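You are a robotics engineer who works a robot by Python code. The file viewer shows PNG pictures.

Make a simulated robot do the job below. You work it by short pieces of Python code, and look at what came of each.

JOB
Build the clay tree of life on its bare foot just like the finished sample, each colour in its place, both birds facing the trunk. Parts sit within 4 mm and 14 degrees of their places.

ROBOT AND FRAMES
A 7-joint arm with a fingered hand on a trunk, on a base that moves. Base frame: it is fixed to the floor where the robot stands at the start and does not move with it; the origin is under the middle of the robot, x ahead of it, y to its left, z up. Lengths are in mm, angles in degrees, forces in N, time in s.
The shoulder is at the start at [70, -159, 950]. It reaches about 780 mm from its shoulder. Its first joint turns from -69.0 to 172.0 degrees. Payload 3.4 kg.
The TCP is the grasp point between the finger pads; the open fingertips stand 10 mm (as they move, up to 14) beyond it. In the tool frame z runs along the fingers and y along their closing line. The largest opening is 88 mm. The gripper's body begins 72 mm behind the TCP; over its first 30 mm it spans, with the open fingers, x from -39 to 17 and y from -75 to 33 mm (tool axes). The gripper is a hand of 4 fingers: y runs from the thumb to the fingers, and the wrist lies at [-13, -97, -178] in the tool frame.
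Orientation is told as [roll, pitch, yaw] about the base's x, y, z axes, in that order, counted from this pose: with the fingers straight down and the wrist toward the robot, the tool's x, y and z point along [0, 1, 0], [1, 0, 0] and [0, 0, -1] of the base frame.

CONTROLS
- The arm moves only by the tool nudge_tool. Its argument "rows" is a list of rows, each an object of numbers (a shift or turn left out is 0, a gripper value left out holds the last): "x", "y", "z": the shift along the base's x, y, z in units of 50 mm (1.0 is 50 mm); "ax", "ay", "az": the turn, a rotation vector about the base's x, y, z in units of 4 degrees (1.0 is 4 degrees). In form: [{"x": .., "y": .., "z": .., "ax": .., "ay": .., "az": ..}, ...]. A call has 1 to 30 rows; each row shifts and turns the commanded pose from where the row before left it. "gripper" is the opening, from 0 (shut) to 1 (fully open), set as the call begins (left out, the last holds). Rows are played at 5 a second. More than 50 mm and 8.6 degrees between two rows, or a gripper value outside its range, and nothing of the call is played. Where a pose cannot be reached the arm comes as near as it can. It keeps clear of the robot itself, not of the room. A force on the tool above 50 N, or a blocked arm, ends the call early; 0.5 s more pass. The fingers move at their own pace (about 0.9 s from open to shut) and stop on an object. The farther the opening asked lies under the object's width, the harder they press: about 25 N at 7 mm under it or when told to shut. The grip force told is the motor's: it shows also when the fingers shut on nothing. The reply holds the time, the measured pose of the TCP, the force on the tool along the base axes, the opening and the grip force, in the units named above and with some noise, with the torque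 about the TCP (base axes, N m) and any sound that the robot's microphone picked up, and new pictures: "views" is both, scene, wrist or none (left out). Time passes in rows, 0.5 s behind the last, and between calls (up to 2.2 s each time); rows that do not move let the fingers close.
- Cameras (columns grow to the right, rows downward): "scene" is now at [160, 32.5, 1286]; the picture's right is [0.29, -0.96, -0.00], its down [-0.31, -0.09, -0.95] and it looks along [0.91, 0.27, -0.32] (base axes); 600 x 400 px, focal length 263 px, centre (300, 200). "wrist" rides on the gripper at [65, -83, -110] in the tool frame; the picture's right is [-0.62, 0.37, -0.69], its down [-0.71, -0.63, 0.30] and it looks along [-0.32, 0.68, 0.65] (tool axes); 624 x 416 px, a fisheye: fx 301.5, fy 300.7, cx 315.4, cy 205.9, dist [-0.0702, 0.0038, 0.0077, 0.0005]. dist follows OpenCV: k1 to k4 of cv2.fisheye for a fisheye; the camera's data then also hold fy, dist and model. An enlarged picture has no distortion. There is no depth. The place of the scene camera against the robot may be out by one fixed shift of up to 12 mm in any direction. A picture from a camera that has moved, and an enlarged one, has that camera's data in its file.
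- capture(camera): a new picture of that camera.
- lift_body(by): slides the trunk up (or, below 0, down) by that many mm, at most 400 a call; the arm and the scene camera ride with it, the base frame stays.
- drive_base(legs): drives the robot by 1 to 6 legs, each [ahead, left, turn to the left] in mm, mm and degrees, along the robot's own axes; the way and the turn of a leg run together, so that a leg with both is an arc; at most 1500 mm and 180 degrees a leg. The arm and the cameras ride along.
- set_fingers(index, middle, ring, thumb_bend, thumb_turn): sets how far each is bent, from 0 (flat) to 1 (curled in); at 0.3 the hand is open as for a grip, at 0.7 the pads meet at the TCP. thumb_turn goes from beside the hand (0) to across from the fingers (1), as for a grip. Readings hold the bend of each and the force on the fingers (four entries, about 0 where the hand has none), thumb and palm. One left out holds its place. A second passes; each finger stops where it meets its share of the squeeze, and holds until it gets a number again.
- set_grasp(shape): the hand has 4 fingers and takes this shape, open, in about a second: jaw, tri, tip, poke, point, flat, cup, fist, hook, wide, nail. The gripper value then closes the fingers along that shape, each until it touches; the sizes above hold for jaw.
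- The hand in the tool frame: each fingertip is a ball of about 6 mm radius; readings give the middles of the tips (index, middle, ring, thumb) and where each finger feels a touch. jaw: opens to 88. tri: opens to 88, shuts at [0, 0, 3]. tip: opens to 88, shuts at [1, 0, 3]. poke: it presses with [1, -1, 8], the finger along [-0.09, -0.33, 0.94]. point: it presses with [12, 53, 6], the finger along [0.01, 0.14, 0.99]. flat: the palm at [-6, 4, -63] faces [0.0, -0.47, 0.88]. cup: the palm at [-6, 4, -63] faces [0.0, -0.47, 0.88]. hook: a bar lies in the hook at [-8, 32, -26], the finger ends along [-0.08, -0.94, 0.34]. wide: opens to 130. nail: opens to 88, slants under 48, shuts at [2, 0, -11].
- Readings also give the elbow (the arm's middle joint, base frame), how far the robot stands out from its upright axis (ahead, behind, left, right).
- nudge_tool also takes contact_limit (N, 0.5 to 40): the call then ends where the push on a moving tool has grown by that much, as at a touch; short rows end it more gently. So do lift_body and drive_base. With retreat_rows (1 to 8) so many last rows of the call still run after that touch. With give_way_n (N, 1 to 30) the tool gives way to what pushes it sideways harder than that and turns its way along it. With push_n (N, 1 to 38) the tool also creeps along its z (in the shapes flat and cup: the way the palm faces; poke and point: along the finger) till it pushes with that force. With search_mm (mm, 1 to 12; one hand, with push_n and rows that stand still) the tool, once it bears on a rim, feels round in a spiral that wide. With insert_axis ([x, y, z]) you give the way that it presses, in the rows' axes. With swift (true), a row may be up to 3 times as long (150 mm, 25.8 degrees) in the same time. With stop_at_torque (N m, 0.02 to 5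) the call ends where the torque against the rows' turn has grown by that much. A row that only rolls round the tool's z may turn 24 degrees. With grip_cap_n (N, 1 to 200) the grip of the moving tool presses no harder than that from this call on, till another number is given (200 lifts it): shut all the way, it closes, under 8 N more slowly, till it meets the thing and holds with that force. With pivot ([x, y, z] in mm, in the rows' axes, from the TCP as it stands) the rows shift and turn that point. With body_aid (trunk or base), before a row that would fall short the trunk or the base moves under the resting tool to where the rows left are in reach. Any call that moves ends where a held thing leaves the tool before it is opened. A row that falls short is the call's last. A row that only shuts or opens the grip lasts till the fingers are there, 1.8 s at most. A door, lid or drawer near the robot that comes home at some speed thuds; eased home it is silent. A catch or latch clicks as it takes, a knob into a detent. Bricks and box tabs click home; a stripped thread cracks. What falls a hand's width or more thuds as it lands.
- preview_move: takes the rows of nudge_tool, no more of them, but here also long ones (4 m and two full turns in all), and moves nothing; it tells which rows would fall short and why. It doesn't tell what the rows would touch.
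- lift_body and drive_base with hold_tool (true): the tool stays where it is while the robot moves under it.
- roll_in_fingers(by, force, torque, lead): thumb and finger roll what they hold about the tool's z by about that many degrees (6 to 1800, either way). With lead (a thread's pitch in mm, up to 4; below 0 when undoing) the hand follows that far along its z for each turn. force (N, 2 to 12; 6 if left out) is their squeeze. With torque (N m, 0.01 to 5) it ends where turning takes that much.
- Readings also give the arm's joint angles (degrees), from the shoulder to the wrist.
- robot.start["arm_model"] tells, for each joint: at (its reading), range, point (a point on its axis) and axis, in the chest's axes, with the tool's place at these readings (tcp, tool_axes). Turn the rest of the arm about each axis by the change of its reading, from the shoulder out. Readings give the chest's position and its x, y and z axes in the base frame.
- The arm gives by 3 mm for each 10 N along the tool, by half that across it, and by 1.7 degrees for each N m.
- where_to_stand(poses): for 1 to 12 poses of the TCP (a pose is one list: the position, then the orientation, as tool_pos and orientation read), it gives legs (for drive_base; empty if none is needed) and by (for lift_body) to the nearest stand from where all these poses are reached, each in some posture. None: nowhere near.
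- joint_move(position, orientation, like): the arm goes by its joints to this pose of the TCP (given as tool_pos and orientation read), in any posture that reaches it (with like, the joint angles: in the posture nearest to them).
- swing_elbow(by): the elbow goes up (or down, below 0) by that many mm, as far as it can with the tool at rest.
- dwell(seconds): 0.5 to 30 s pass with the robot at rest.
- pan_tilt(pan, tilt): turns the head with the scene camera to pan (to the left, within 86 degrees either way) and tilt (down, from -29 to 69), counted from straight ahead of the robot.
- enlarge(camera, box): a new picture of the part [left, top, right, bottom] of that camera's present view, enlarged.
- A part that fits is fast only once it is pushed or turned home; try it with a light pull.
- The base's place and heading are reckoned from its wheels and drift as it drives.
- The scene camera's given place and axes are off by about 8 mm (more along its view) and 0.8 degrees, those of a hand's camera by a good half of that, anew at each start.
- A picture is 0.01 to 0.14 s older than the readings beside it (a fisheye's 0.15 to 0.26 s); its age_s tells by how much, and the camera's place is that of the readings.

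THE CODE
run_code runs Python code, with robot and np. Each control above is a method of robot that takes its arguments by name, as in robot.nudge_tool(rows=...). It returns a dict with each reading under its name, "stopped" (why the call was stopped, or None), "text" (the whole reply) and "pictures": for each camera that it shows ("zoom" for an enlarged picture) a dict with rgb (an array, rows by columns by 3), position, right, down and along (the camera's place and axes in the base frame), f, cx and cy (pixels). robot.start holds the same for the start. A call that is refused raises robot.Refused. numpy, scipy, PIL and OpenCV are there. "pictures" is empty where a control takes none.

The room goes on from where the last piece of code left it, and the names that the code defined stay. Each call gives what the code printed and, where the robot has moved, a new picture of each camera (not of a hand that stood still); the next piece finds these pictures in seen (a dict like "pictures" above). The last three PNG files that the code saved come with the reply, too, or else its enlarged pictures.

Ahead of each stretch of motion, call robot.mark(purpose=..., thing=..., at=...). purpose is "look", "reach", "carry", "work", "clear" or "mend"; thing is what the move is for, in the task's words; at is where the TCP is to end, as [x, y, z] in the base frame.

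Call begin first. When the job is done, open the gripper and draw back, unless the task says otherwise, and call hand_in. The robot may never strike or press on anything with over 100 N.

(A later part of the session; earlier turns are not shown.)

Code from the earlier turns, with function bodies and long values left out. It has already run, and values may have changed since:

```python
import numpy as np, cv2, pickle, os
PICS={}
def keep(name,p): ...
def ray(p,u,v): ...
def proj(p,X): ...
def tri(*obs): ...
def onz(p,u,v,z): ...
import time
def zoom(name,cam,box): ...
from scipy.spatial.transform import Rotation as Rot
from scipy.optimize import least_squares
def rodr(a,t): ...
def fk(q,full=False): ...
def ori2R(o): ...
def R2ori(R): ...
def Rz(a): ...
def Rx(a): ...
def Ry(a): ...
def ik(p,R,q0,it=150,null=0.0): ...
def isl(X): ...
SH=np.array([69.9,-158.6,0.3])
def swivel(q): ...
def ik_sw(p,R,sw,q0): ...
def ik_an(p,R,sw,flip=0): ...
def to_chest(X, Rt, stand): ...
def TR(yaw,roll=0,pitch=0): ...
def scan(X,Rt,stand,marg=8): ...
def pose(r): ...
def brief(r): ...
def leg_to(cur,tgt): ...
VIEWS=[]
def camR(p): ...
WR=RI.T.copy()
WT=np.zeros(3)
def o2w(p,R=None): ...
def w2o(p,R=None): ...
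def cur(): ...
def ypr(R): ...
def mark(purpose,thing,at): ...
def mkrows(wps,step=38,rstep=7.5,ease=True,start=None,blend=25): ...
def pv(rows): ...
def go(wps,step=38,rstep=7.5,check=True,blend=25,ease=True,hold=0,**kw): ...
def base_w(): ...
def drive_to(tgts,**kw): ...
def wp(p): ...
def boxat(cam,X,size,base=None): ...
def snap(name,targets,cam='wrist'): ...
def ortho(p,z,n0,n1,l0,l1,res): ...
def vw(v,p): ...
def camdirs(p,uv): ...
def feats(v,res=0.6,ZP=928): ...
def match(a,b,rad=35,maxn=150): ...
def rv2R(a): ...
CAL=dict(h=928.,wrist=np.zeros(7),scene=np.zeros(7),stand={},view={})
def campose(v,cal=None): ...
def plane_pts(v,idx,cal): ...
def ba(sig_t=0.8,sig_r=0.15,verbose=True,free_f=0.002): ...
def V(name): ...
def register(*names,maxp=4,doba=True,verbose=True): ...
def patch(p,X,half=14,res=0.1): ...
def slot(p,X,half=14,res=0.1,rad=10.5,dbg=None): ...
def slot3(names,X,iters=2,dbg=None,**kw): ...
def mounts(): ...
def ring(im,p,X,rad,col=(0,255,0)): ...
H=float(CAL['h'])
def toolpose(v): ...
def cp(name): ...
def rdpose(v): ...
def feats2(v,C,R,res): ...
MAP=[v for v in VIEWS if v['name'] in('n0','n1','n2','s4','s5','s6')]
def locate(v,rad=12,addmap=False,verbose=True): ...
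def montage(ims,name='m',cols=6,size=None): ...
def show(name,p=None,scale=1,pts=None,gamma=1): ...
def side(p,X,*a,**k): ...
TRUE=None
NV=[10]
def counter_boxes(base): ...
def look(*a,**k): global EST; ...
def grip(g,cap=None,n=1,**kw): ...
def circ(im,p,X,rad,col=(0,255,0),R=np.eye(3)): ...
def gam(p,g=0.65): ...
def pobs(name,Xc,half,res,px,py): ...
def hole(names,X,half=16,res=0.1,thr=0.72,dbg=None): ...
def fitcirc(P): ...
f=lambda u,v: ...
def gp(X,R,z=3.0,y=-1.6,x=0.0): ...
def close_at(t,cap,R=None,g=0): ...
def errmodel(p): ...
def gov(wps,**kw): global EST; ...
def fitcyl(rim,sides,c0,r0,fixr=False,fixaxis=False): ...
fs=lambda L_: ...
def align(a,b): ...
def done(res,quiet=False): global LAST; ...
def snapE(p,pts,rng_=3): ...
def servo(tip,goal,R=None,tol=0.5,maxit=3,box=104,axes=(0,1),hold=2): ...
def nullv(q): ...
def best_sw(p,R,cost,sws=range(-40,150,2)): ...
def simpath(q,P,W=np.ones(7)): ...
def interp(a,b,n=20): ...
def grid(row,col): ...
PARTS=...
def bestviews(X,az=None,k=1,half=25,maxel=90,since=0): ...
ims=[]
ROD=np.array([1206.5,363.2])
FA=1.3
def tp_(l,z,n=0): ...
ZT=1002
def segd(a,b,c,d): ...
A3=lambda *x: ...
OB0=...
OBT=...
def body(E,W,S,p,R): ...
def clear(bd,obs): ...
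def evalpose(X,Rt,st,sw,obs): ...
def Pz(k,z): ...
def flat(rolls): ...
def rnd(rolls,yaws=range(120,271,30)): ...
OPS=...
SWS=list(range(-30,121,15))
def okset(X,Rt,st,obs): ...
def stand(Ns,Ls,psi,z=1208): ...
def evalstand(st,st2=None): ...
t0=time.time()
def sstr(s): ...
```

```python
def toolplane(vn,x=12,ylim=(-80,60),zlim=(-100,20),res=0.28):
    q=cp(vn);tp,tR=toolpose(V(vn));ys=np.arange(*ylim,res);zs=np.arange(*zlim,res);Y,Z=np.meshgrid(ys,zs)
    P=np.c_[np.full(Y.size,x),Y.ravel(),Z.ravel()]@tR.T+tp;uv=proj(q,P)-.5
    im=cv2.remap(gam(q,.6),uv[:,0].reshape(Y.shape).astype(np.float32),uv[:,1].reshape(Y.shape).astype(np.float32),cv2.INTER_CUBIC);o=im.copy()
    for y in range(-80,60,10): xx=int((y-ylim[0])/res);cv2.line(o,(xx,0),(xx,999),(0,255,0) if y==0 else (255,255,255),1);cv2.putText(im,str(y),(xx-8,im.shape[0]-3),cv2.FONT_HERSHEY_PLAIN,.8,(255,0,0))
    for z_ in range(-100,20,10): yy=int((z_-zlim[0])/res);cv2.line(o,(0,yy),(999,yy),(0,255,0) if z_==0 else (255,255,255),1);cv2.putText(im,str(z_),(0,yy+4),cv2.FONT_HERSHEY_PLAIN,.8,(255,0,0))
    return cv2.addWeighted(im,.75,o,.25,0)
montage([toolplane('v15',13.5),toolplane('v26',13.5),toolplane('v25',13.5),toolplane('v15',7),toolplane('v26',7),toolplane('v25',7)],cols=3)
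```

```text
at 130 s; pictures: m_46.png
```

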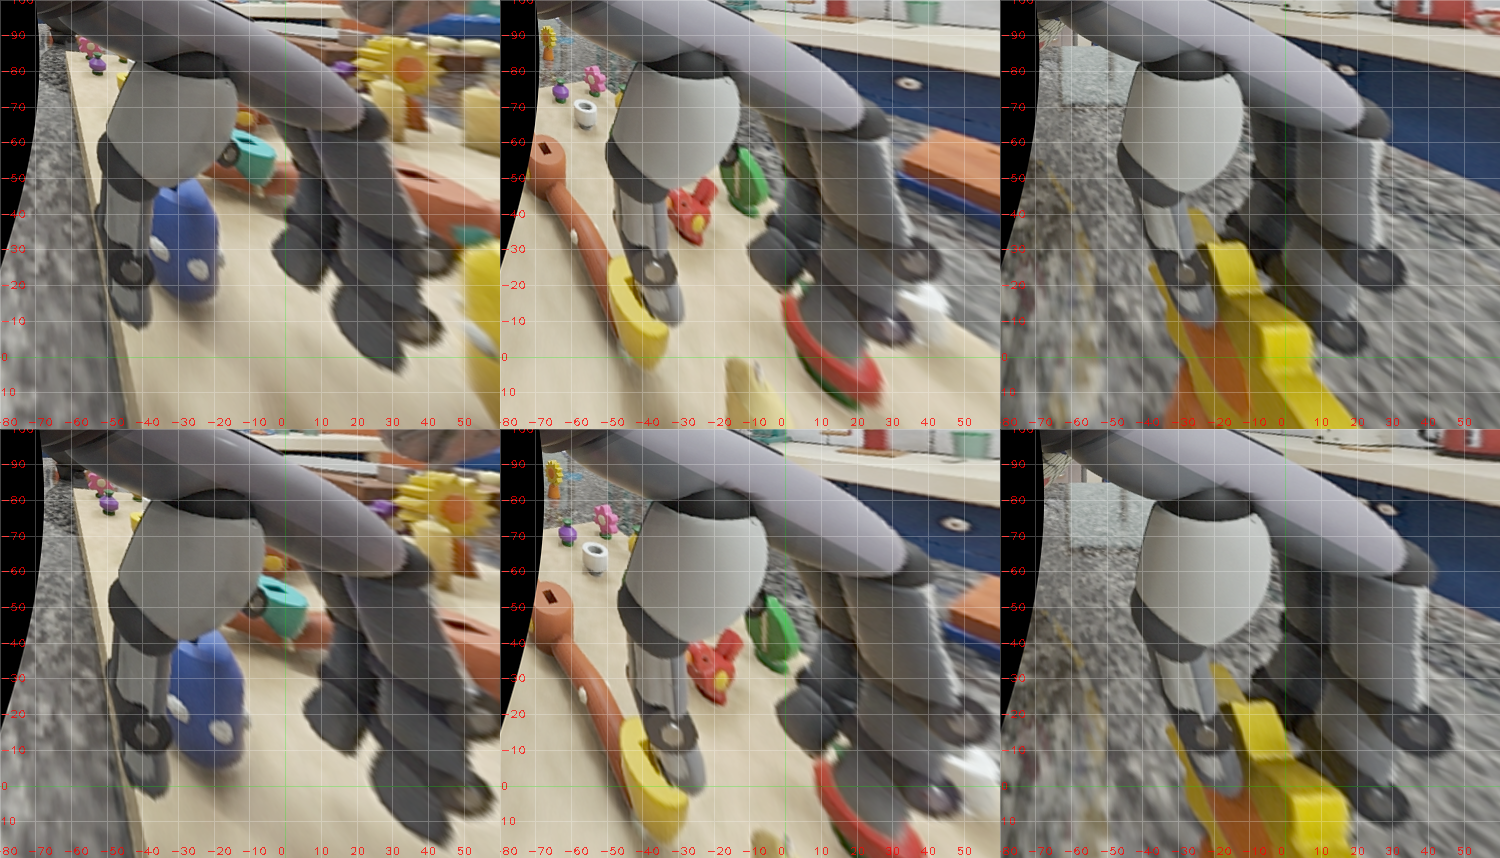

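```python
n=look([(TRUE[0]*0+cur()[0]+[0,0,10],130)],verbose=True)
mark('carry','teal branch (to the foot, round the island)',[1620,-615,1240])
r=done(robot.pan_tilt(pan=-8,tilt=42),quiet=True)
c=base_w();T_=[[150,-550,25],[450,-1085,90],[1500,-1085,90]]
r=drive_to(T_);STAND=3
show('s',p=r['pictures']['scene'],scale=2)
```

```text
v49 n 4659 tool [ 758.52  120.2  1239.25] [17.02 26.97  0.02] true-read [1.2 1.  3.6]
t143.6 W [1658.1 -677.7 1236.9] [85.9 27.  -0.2] F [ 0.2  0.2 -1. ] op 25.6 gf 19.5 q [140, 66, 66, 115, -76, -60, 60] sw 86 cz 1209.6  {'cut short': 'leg 2'}
base [ 1503.  -1135.8    86.2] [518.0, 256.0, 261.0, 477.0]
at 144 s; pictures: scene, wrist, v_s_47.png
```

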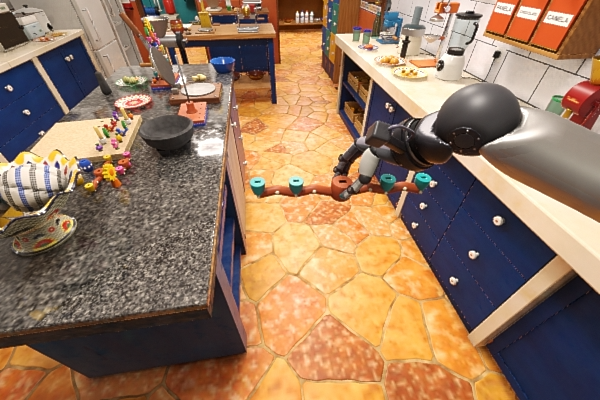

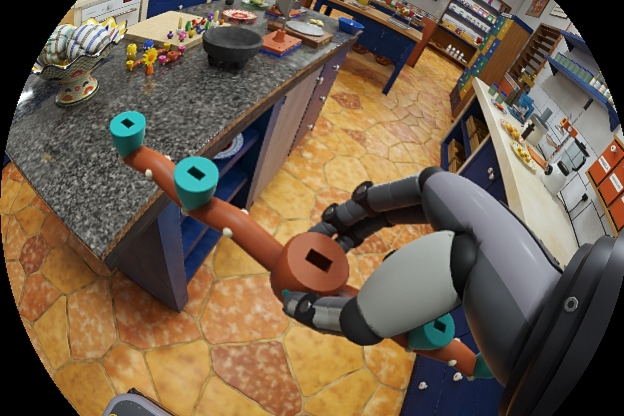

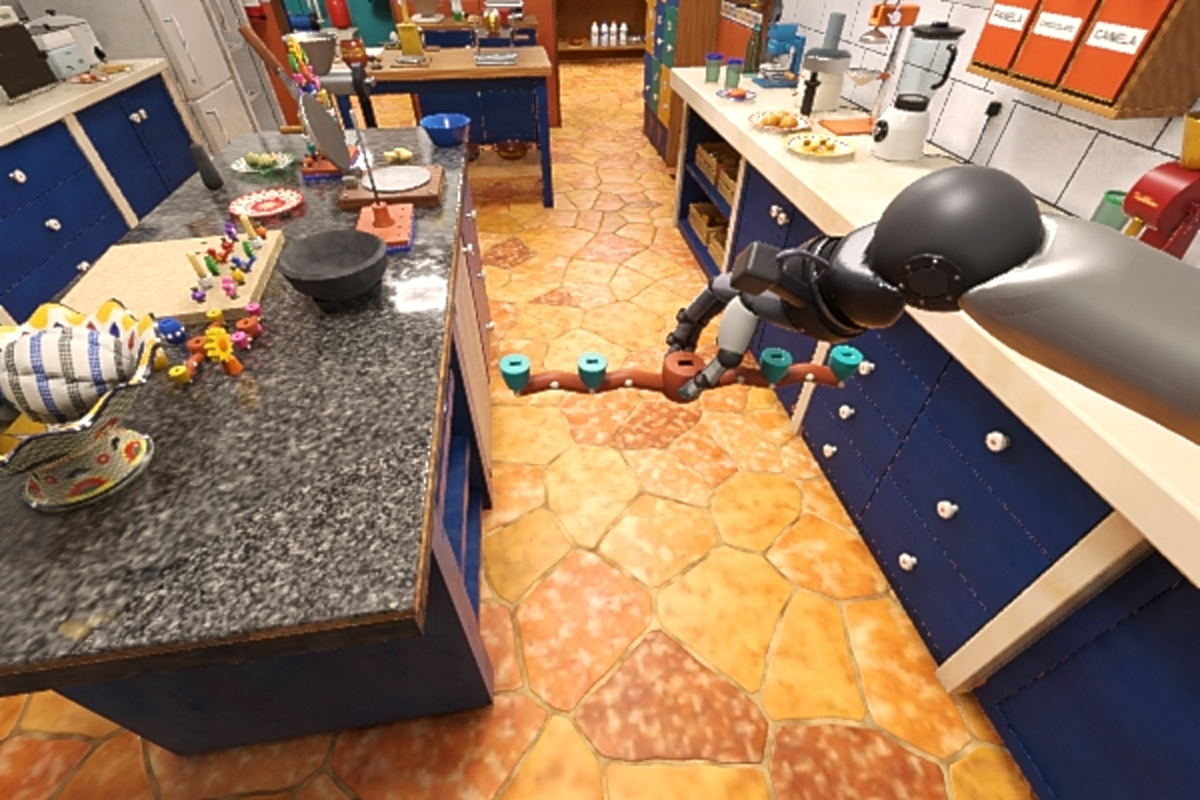

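```python
print(r['text'])
s=snap('s12',[[0,100,240,260],[0,200,240,360],[130,60,280,160]],cam='scene')
q0=vw(s,s['base']);m=CAL['scene'];s['C']=q0['position']+camR(q0)@m[:3];s['R']=camR(q0)@rv2R(m[3:6]);q=cp('s12')
print('island',[onz(q,u/2,v_/2,H)[:2].round(0).tolist() for u,v_ in [(413,608),(440,380),(462,170),(0,670)]])
print('board corners',[onz(q,u/2,v_/2,949.7)[:2].round(0).tolist() for u,v_ in [(281,230),(259,302),(110,247)]])
print('floor',[onz(q,u/2,v_/2,0)[:2].round(0).tolist() for u,v_ in [(492,700),(493,508),(948,692),(795,432)]])
```

```text
time_s: 143.6
tool_pos: [1787.7, -112.2, 1236.9]
orientation: [27.0, -0.2, 104.5]
wrist_force: [0.1, 0.2, -1.0]
torque: [-0.02, -0.02, 0.0]
opening: 25.6
grip_force: 19.5
shape: tri
bend: [0.58, 0.58, 1.0, 0.55, 1.0]
finger forces: [10.1, 8.1, 0.0, 0.1, 17.5, 0.0]
fingertips: [[7.5, 18.6, 2.3], [-7.2, 20.0, 3.0], [-21.5, -4.5, -55.6], [0.1, -20.9, 1.8]]
touch: [[6.7, 16.7, 2.6], [-5.7, 16.1, 4.0], -, [0.6, -17.5, 2.2]]
joint angles: [140.8, 66.4, 66.9, 115.9, -76.6, -60.9, 60.3]
elbow: [2141.4, -334.7, 1310.5]
trunk travel left (down, up): [-834.0, 6.0]
robot x, y, heading: [1787.2, -595.8, 104.8]
stands out: [518.0, 256.0, 261.0, 477.0]
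chest position: [1792.8, -592.8, 1209.6]
chest axes: [[-0.2566, 0.9665, -0.0006], [-0.9665, -0.2566, 0.0011], [0.0009, 0.0009, 1.0]]
head pan, tilt: [-8.0, 42.0]
cut short: leg 2
island [[1372.0, -674.0], [1394.0, -267.0], [1439.0, 757.0], [952.0, -658.0]]
board corners [[1011.0, 348.0], [1046.0, 12.0], [651.0, 328.0]]
floor [[1347.0, -465.0], [1381.0, 147.0], [2531.0, -683.0], [2578.0, 281.0]]
at 144 s; pictures: 486_zoom.png, 487_zoom.png, 488_zoom.png
```

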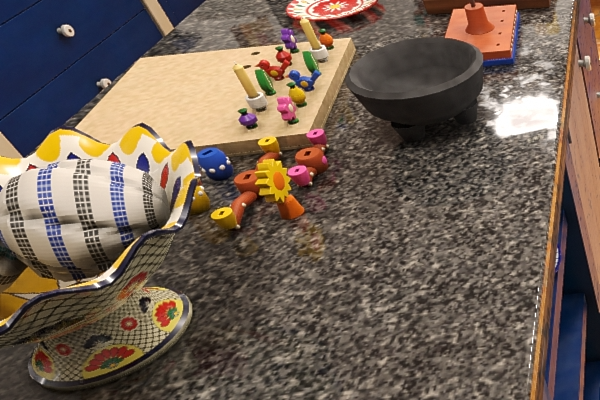

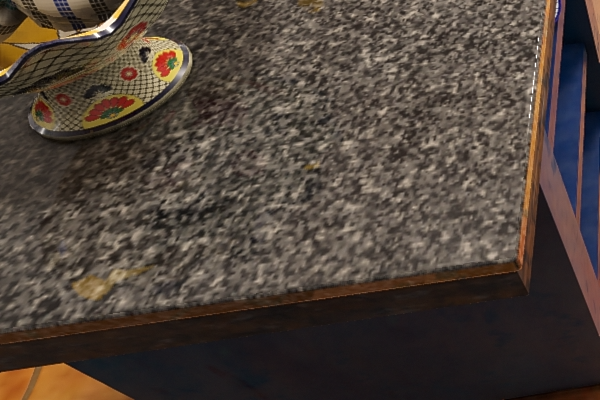

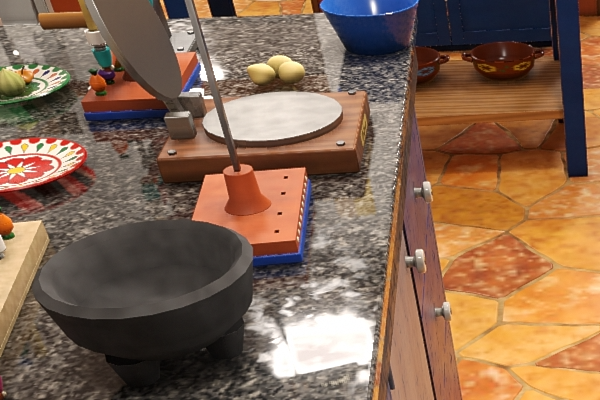

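```python
def shift_world(dR,dT):
    global WR,WT
    WR=dR@WR;WT=dR@WT+dT
def rigid2(A,B_):
    A=np.array(A,float);B_=np.array(B_,float);a=A-A.mean(0);b=B_-B_.mean(0);th=np.degrees(np.arctan2((a[:,0]*b[:,1]-a[:,1]*b[:,0]).sum(),(a*b).sum()))
    R=Rz(th);return R,np.r_[B_.mean(0)-R[:2,:2]@A.mean(0),0]
def rebase(v):
    """shift the odometry-to-island transform so that the camera's given pose meets the located one"""
    q=vw(v,v['pics'][0]);m=CAL[v['cam']];C=q['position']+camR(q)@m[:3];R=camR(q)@rv2R(m[3:6])
    if v['cam']=='wrist':
        C=rdpose(v)[0];Ct=toolpose(v)[0]
    else: Ct=v['C']
    th=np.degrees(Rot.from_matrix(v['R']@R.T).as_rotvec()[2]);dR=Rz(th);dT=Ct-dR@C;dT[2]=0
    shift_world(dR,dT);v['WR']=WR.copy();v['WT']=WT.copy();return th,np.linalg.norm((Ct-C)[:2])
q5=cp('s5_0');print('board back corners',onz(cp('v24'),261,134,949.7),onz(cp('v42'),197,212,949.7))
dR,dT=rigid2([(1011,348),(1046,12)],[(972,358),(1000,24)]);dR=Rz(2.7);dT=np.r_[np.array([986,191])-(dR@A3(1028.5,180,0))[:2],0]
shift_world(dR,dT);s['WR']=WR.copy();s['WT']=WT.copy();print(base_w())
locate(s,rad=25);print(rebase(s),base_w())
```

```text
board back corners [961.51 372.56 949.7 ] [996.17  25.72 949.7 ]
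[ 1521.98 -1100.96    88.86]
s12 n 899 rms 0.21 corr [-6.95  8.54  0.99 -0.05  0.06 -0.56] sd 0.21 0.011
(np.float64(-0.5641738728009241), np.float64(11.013176713651289)) [ 1513.61 -1092.27    88.3 ]
at 144 s; pictures: none, as the robot has not moved
```

```python
mark('carry','teal branch (to the foot)',[1315,160,1240])
r=drive_to([[1860,-560,130],[1790,40,180]]);STAND=4
s=snap('s13',[([1206,363,1100],130),([950,150,950],110),([1250,150,925],110),([1050,-120,925],110),([1280,450,925],110)],cam='scene')
locate(s,rad=40);print(rebase(s),base_w())
show('s13_0')
```

```text
t150.7 W [1308.7  168.5 1236.5] [179.5  27.1  -0.2] F [-0.4 -0.6 -1.4] op 25.5 gf 20.2 q [140, 66, 66, 115, -76, -60, 60] sw 86 cz 1210.2  
base [1775.6   46.4 -180. ] [518.0, 244.0, 247.0, 478.0]
s13 n 2212 rms 0.16 corr [-27.49  -1.27   0.88   0.01  -0.01   2.17] sd 0.09 0.006
(np.float64(2.165982283856218), np.float64(27.520057925213756)) [1748.32   50.59 -177.84]
at 151 s; pictures: scene, wrist, v_s13_0_48.png
```

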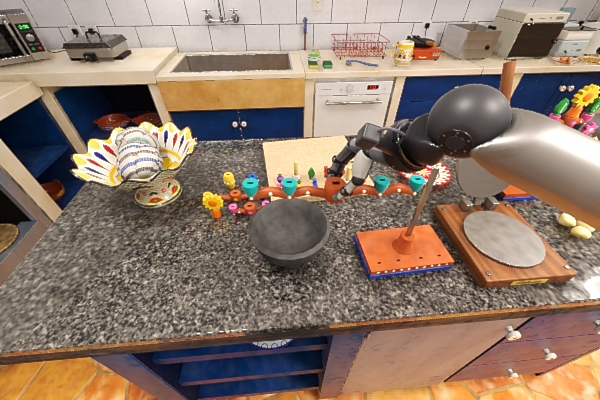

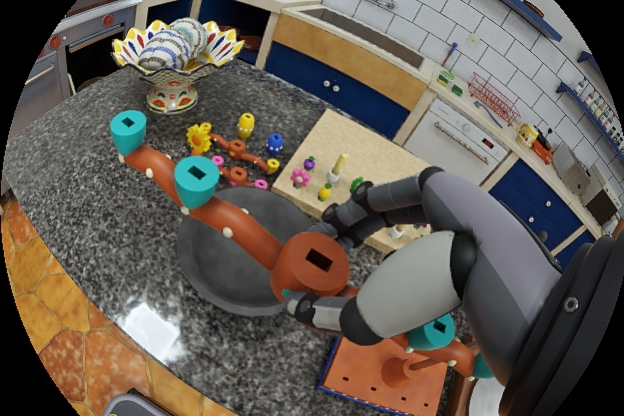

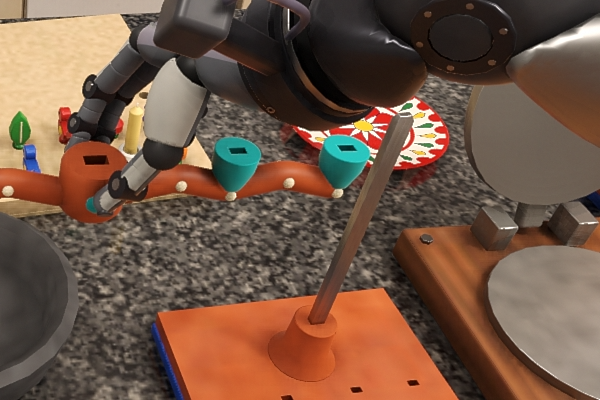

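```python
MAP.append(V('s13'))
s=snap('s14',[([1209,364,1195],66),([1205,362,1000],66),([1247,365,955],90),([1250,150,925],110),([1050,-120,925],110),([1280,550,925],110)],cam='scene');locate(s)
hub=cur()[0]+[0,0,10]
n=look([(hub,104),(hub+[0,-75,4],104),(hub+[0,-134,4],104),(hub+[0,75,4],104),([1230,365,960],120)],addmap=True)
show('s14_0');montage([gam(PICS[n+'_%d'%i],.8) for i in range(5)],size=400,cols=3)
```

```text
s14 n 5968 rms 0.15 corr [-0.02  0.13  0.9   0.01 -0.01  0.01] sd 0.02 0.002
v50 n 18 tool [1342.71   39.39 1245.81] [172.91  21.08  -2.87] true-read [  65.5 -115.5    9.3]
at 151 s; pictures: v_s14_0_49.png, m_50.png
```

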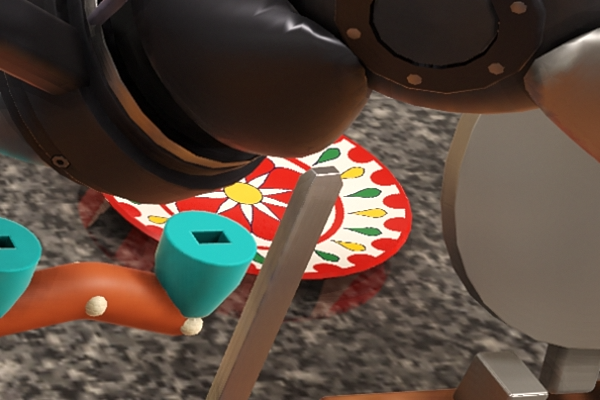

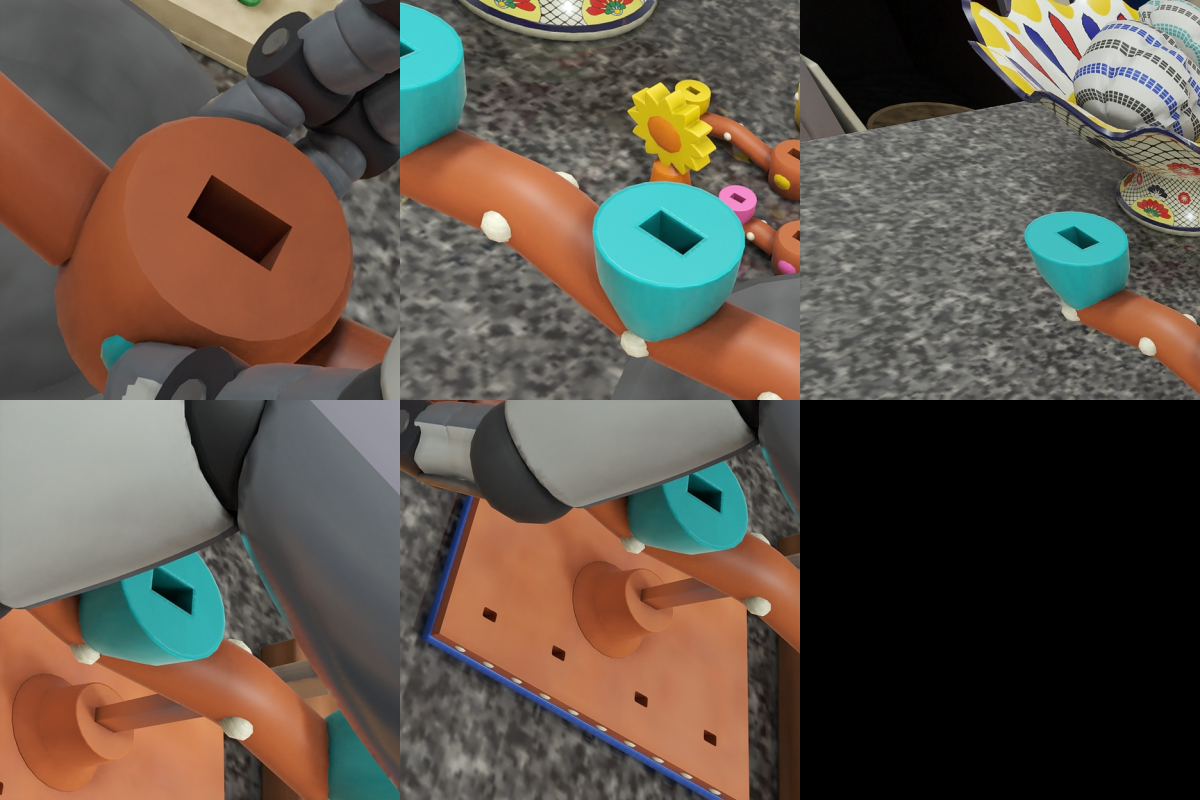

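```python
MAP[:]=[m for m in MAP if m['name']!='v50'];v=V('v50')
locate(v,rad=40);print(toolpose(v)[0],ypr(toolpose(v)[1]),cur()[0],ypr(cur()[1]),len(v['xy']))
q=cp('v50');a_=ortho(q,H,950,1375,-300,300,1.0)[0];b_=ortho(cp('s13'),H,950,1375,-300,300,1.0)[0];montage([a_,b_])
```

```text
v50 n 4200 rms 0.21 corr [ 13.61 -14.86   3.55   0.04  -0.04   0.12] sd 0.03 0.002
[1288.07  143.69 1239.87] [-178.28   26.93    0.03] [1277.18  154.92 1236.5 ] [-178.34   27.1    -0.2 ] 12744
at 151 s; pictures: m_51.png
```

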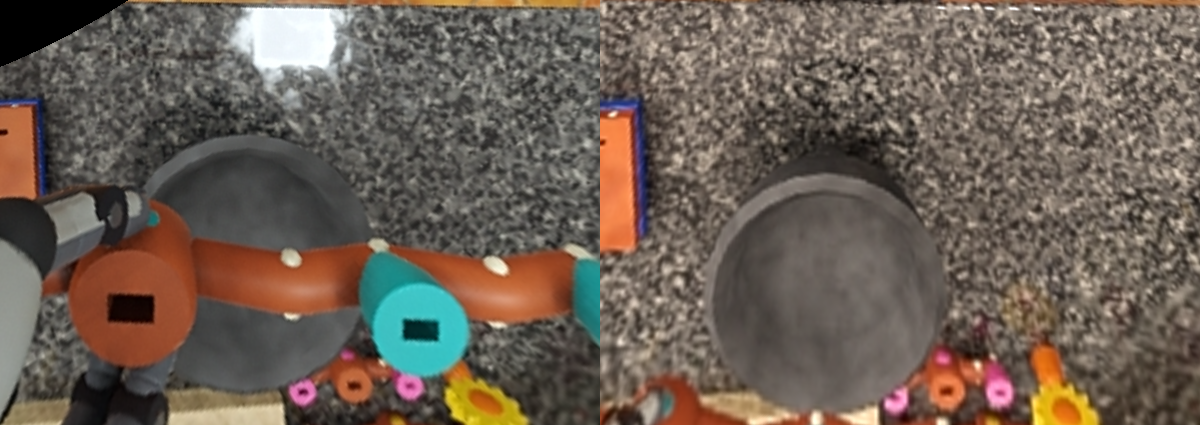

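```python
print(rebase(v),base_w());MAP.append(v)
BASED=STAND
def look(extra=[],name=None,addmap=False,verbose=True,tiles=([20,60,200,240],[60,230,240,410],[190,0,370,180],[230,250,390,410])):
    global TRUE,EST,BASED
    NV[0]+=1;name=name or 'v%d'%NV[0]
    v=snap(name,list(extra)+[list(t) for t in tiles]);v['n']=0
    if BASED==STAND:
        try: locate(v,verbose=False)
        except Exception as ex: v['n']=0
    if v['n']<150: locate(v,rad=35,verbose=False)
    assert v['n']>=100,v['n']
    if BASED!=STAND: rb=rebase(v);BASED=STAND;print('rebased',np.round(rb,1),'base',base_w().round(1))
    if addmap: MAP.append(v)
    p,R=toolpose(v);TRUE=(p,R);EST=(p.copy(),R.copy())
    if verbose: print(name,'n',v['n'],'tool',p.round(2),ypr(R).round(2),'true-read',(p-cur()[0]).round(1))
    return name
TRUE=toolpose(v);EST=(TRUE[0].copy(),TRUE[1].copy())
def c_circle(c,r,n=48,a0=0,a1=360):
    t=np.radians(np.linspace(a0,a1,n,endpoint=False));return np.array(c,float)+r*np.c_[np.cos(t),np.sin(t),0*t],np.c_[-np.sin(t),np.cos(t),0*t]
def c_line(a,b,n=6,m=0.15):
    a=np.array(a,float);b=np.array(b,float);s=np.linspace(m,1-m,n)[:,None];return a+s*(b-a),np.tile((b-a)/np.linalg.norm(b-a),(n,1))
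def c_rect(c,sx,sy,n=6):
    k=[np.array(c,float)+[i*sx/2,j*sy/2,0] for i,j in[(-1,-1),(1,-1),(1,1),(-1,1)]];L_=[c_line(k[i],k[(i+1)%4],n) for i in range(4)];return np.vstack([x[0] for x in L_]),np.vstack([x[1] for x in L_])
def cat(*cs): return np.vstack([c[0] for c in cs]),np.vstack([c[1] for c in cs])
def grads(p):
    if '_g' not in p:
        im=cv2.GaussianBlur(np.sqrt(p['rgb'].astype(np.float32)+4)*16,(0,0),1.1);p['_g']=(cv2.Sobel(im,cv2.CV_32F,1,0)/8,cv2.Sobel(im,cv2.CV_32F,0,1)/8)
    return p['_g']
def fitm(pics,model,T0,R0_,sig=(3,3,3,5,5,5),sched=(1.5,0.8,0.4),draw=None,thr=1.2,crop=True):
    """edge fit; model(cam position in the part's frame) -> points, tangents; returns position, rotation"""
    pics=[dict(p) for p in pics];x=np.zeros(6);T0=np.array(T0,float);sig=np.array(sig,float)
    for sr in sched:
        T=T0+x[:3];R=rv2R(x[3:])@R0_;D=[]
        for p in pics:
            P,Tn=model(R.T@(p['position']-T)) if callable(model) else model
            Pw=P@R.T+T;uv=proj(p,Pw);uv2=proj(p,Pw+0.1*Tn@R.T);t=uv2-uv;t/=np.linalg.norm(t,axis=1)[:,None]+1e-12;nn=np.c_[-t[:,1],t[:,0]]
            dv=Pw-p['position'];dv/=np.linalg.norm(dv,axis=1)[:,None];m3=np.cross(dv,Tn@R.T);m3/=np.linalg.norm(m3,axis=1)[:,None]+1e-12
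            sc=np.abs(((proj(p,Pw+0.1*m3)-uv)*nn).sum(1))*10
            Hh,W=p['rgb'].shape[:2];ok=(uv[:,0]>8)&(uv[:,0]<W-8)&(uv[:,1]>8)&(uv[:,1]<Hh-8)&(dv@p['along']>0.1)
            if not ok.any(): continue
            P,uv,nn,sc,t=P[ok],uv[ok],nn[ok],sc[ok],t[ok];ss=np.linspace(-sr,sr,41)
            U=(uv[:,0:1]+ss[None]*sc[:,None]*nn[:,0:1]-.5).astype(np.float32);Vv=(uv[:,1:2]+ss[None]*sc[:,None]*nn[:,1:2]-.5).astype(np.float32)
            gx,gy=[cv2.remap(g,U,Vv,cv2.INTER_CUBIC) for g in grads(p)]
            gn=np.linalg.norm(gx*nn[:,0,None,None]+gy*nn[:,1,None,None],axis=2);gt=np.linalg.norm(gx*t[:,0,None,None]+gy*t[:,1,None,None],axis=2)
            s_=(gn-gt)*(1-0.4*(ss/sr)**2);k=s_.argmax(1);good=(s_.max(1)>thr)&(k>0)&(k<40)
            D.append((p,P[good],(uv+ss[k][:,None]*sc[:,None]*nn)[good],nn[good],sc[good]))
        def f(x):
            R=rv2R(x[3:])@R0_;return np.concatenate([((np.atleast_2d(proj(p,P@R.T+T0+x[:3]))-e)*nn).sum(1)/np.minimum(sc,8)/(0.08+sr*0.1) for p,P,e,nn,sc in D if len(P)]+[x/sig*0.5])
        s=least_squares(f,x,loss='cauchy');x=s.x
    res=s.fun[:-6];T=T0+x[:3];R=rv2R(x[3:])@R0_
    if draw is not None:
        for p in pics:
            P,Tn=model(R.T@(p['position']-T)) if callable(model) else model;uv=proj(p,P@R.T+T);im=gam(p,.75);Hh,W=im.shape[:2]
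            ok=(uv[:,0]>0)&(uv[:,0]<W)&(uv[:,1]>0)&(uv[:,1]<Hh)
            if not ok.any(): continue
            c=(uv[ok].max(0)+uv[ok].min(0))/2;h=max(np.ptp(uv[ok],axis=0).max()/2*1.25+10,30);k=400/(2*h)
            o=cv2.warpAffine(im,np.array([[k,0,200-k*(c[0]-.5)],[0,k,200-k*(c[1]-.5)]]),(400,400),flags=cv2.INTER_CUBIC)
            for u,w in (uv[ok]-c)*k+200: cv2.circle(o,(int(round(u)),int(round(w))),1,(0,255,0),-1)
            draw.append(o)
    return T,R,dict(n=len(res),inl=round(float((np.abs(res)<1.5).mean()),2),d=x.round(2))
def branch_model(offs):
    return cat(c_circle([0,0,0],16.0),c_rect([0,0,0],7.75,12.7),*[c for o in offs for c in(c_rect([0,o,4],5.7,9.3,4),c_circle([0,o,4],12.3,24))])
BM={'teal':branch_model([-133.9,-74.4,74.4,133.9]),'yellow':branch_model([-87.2,87.2]),'pink':branch_model([-49.6,49.6])}
def rpy(R): return Rot.from_matrix(R).as_euler('xyz',degrees=True).round(2)
dr=[];T48,R48,i_=fitm([cp('v48_0'),cp('v48_1')],BM['teal'],[731.73,174.76,980],Rz(3.1),draw=dr);print(T48,rpy(R48),i_)
tp,tR=toolpose(V('v48'));HOLD=(tR.T@(T48-tp),tR.T@R48)
T,R,i_=fitm([cp('v50_%d'%i) for i in range(4)],BM['teal'],TRUE[0]+TRUE[1]@HOLD[0],TRUE[1]@HOLD[1],sched=(3,2,1,.5,.4),draw=dr);print(T,rpy(R),i_)
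montage(dr,cols=3)
```

```text
(np.float64(0.12498739977456715), np.float64(15.643161369431443)) [1759.43   40.39 -177.71]
[731.86 174.79 979.83] [0.01 1.32 2.97] {'n': 144, 'inl': 0.78, 'd': array([ 0.13,  0.03, -0.17, -0.06,  1.32, -0.13])}
[1285.93  142.21 1244.6 ] [   0.62   -0.24 -179.77] {'n': 107, 'inl': 0.63, 'd': array([-2.35,  0.29, -2.4 , -0.83,  1.62,  0.42])}
at 151 s; pictures: m_52.png
```

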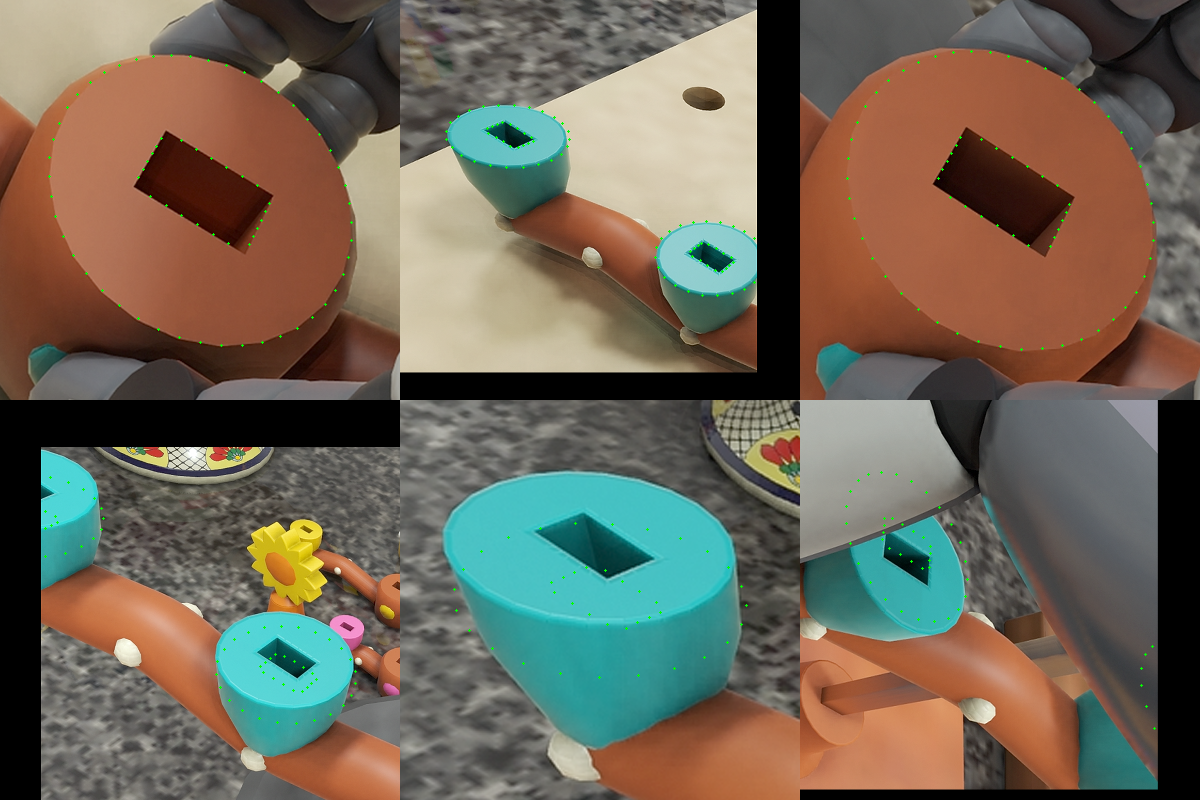

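```python
def branch_model(offs):
    return cat(c_circle([0,0,0],16.0),c_rect([0,0,0],7.75,12.7),*[c for o in offs for c in(c_rect([0,o,4],5.7,9.3,4),c_circle([0,o,3.8],11.9,24))])
BM={'teal':branch_model([-133.9,-74.4,74.4,133.9]),'yellow':branch_model([-87.2,87.2]),'pink':branch_model([-49.6,49.6])}
def multifit(pics,model,T0,R0_,starts,draw=None,**kw):
    o=[]
    for s in starts:
        T,R,i_=fitm(pics,model,T0+np.array(s[:3]),rv2R(np.array(s[3:],float))@R0_,**kw);o.append((i_['n']*i_['inl'],T,R))
    _,T,R=max(o,key=lambda t:t[0]);kw['sched']=(.6,.4);return fitm(pics,model,T,R,draw=draw,**kw)
dr=[]
T,R,i_=multifit([cp('v50_%d'%i) for i in range(4)],BM['teal'],TRUE[0]+TRUE[1]@HOLD[0],TRUE[1]@HOLD[1],[(0,0,0,a,0,b) for a in(-4,-2,0,2) for b in(-2,0,2)],sched=(2.5,1.5,.8,.4),draw=dr);print(T,rpy(R),i_)
HOLD=(TRUE[1].T@(T-TRUE[0]),TRUE[1].T@R);print(HOLD[0])
tp,tR=toolpose(V('v49'));T2,R2,i_=fitm([cp('v49_%d'%i) for i in range(5)],BM['teal'],tp+tR@HOLD[0],tR@HOLD[1]);print('v49',i_)
# rod
pw=cp('v50_4');print('stub top',tri((cp('s14_1'),*proj(cp('s14_1'),[1205,362,1001])),(pw,*proj(pw,[1205,362,1001]))))
montage(dr+[cv2.resize(gam(PICS['s14_0'],.8)[140:240,270:370],(400,400),interpolation=cv2.INTER_CUBIC),cv2.resize(gam(PICS['s14_1'],.8)[100:300,200:400],(400,400),interpolation=cv2.INTER_CUBIC)],cols=3)
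```

```text
[1287.69  141.97 1247.27] [  2.22   1.24 179.4 ] {'n': 192, 'inl': 0.77, 'd': array([ 0.  , -0.01,  0.01,  0.01,  0.02, -0.  ])}
[ 4.88  0.43 -5.83]
v49 {'n': 250, 'inl': 0.9, 'd': array([-0.12, -0.27, -0.67, -0.15, -0.44,  0.99])}
stub top (array([1205.,  362., 1001.]), [0.0, 0.0])
at 151 s; pictures: m_53.png
```

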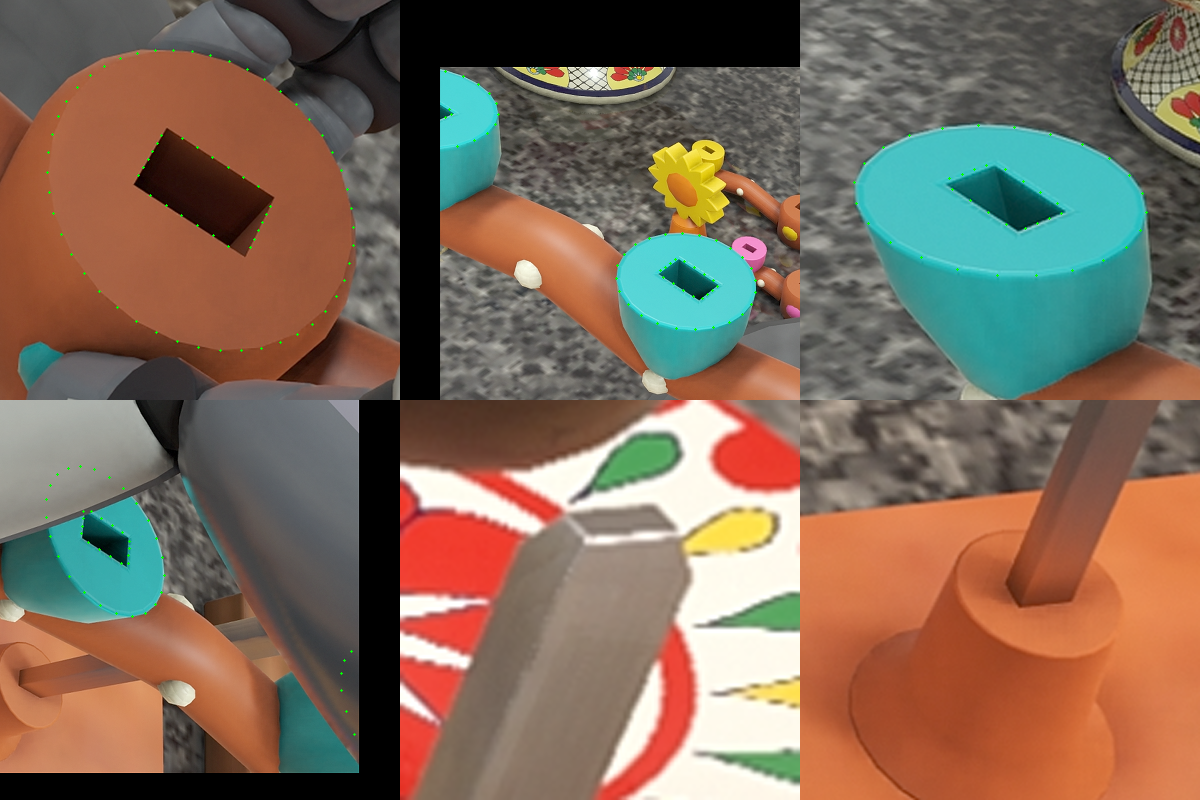

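```python
print(tri((cp('s14_0'),325.6,170.6),(cp('n0_3'),534.5,296.5),(cp('s4_1'),*fs([(1151,58)])[0])))
def rod_model(sx,sy,Lr=195,top=False):
    def m(c):
        k=[np.array([i*sx/2,j*sy/2,0.]) for i,j in[(-1,-1),(1,-1),(1,1),(-1,1)]];far=int(np.argmax([np.linalg.norm(x[:2]-c[:2]) for x in k]))
        ang=[np.cross(np.r_[c[:2],0]/np.linalg.norm(c[:2]),x)[2] for x in k];idx=[int(np.argmin(ang)),int(np.argmax(ang))]
        return cat(*[c_line(k[i]+[0,0,3],k[i]+[0,0,Lr],40,0.) for i in idx])
    return m
RP=[k for k,_ in bestviews(A3(1207,363,1150),k=14,half=30)];print(RP)
RP=['s14_0','s14_1','s13_0','n0_3','s4_1','v50_4']+[k for k in RP if k[0]=='v' and k[:3]!='v50'][:5]
for sx,sy in[(5,10),(5.5,10.5),(6,11),(6.5,11.5),(7,12)]:
    T,R,i_=fitm([cp(k) for k in RP],rod_model(sx,sy),[1206.5,363,1001],Rz(1.3),sig=(3,3,.01,1,1,1.5),sched=(3,2,1,.6));print(sx,sy,T,rpy(R),i_)
dr=[];fitm([cp(k) for k in RP],rod_model(6,11),T,R,sig=(3,3,.01,1,1,1.5),sched=(1,.6),draw=dr);montage(dr,cols=6,size=260)
```

```text
(array([1208.1 ,  364.22, 1204.06]), [0.1, 0.3, 0.2])
['s14_0', 'w0_0', 'v49_3', 's13_0', 's4_1', 'n0_3']
5 10 [1207.15  364.2  1001.  ] [ -0.06  -0.26 -10.27] {'n': 359, 'inl': 0.59, 'd': array([  0.65,   1.2 ,  -0.  ,  -0.08,  -0.25, -11.57])}
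5.5 10.5 [1208.54  363.88 1001.  ] [ -0.07  -0.27 -12.49] {'n': 424, 'inl': 0.61, 'd': array([  2.04,   0.88,  -0.  ,  -0.1 ,  -0.27, -13.79])}
6 11 [1208.49  363.98 1001.  ] [-0.05 -0.09 -7.46] {'n': 419, 'inl': 0.86, 'd': array([ 1.99,  0.98,  0.  , -0.05, -0.09, -8.76])}
6.5 11.5 [1208.5   364.03 1001.  ] [-0.05 -0.08  1.1 ] {'n': 420, 'inl': 0.92, 'd': array([ 2.  ,  1.03,  0.  , -0.05, -0.08, -0.2 ])}
7 12 [1208.49  364.04 1001.  ] [-0.07 -0.08  9.13] {'n': 416, 'inl': 0.89, 'd': array([ 1.99,  1.04,  0.  , -0.07, -0.08,  7.83])}
at 151 s; pictures: m_54.png
```

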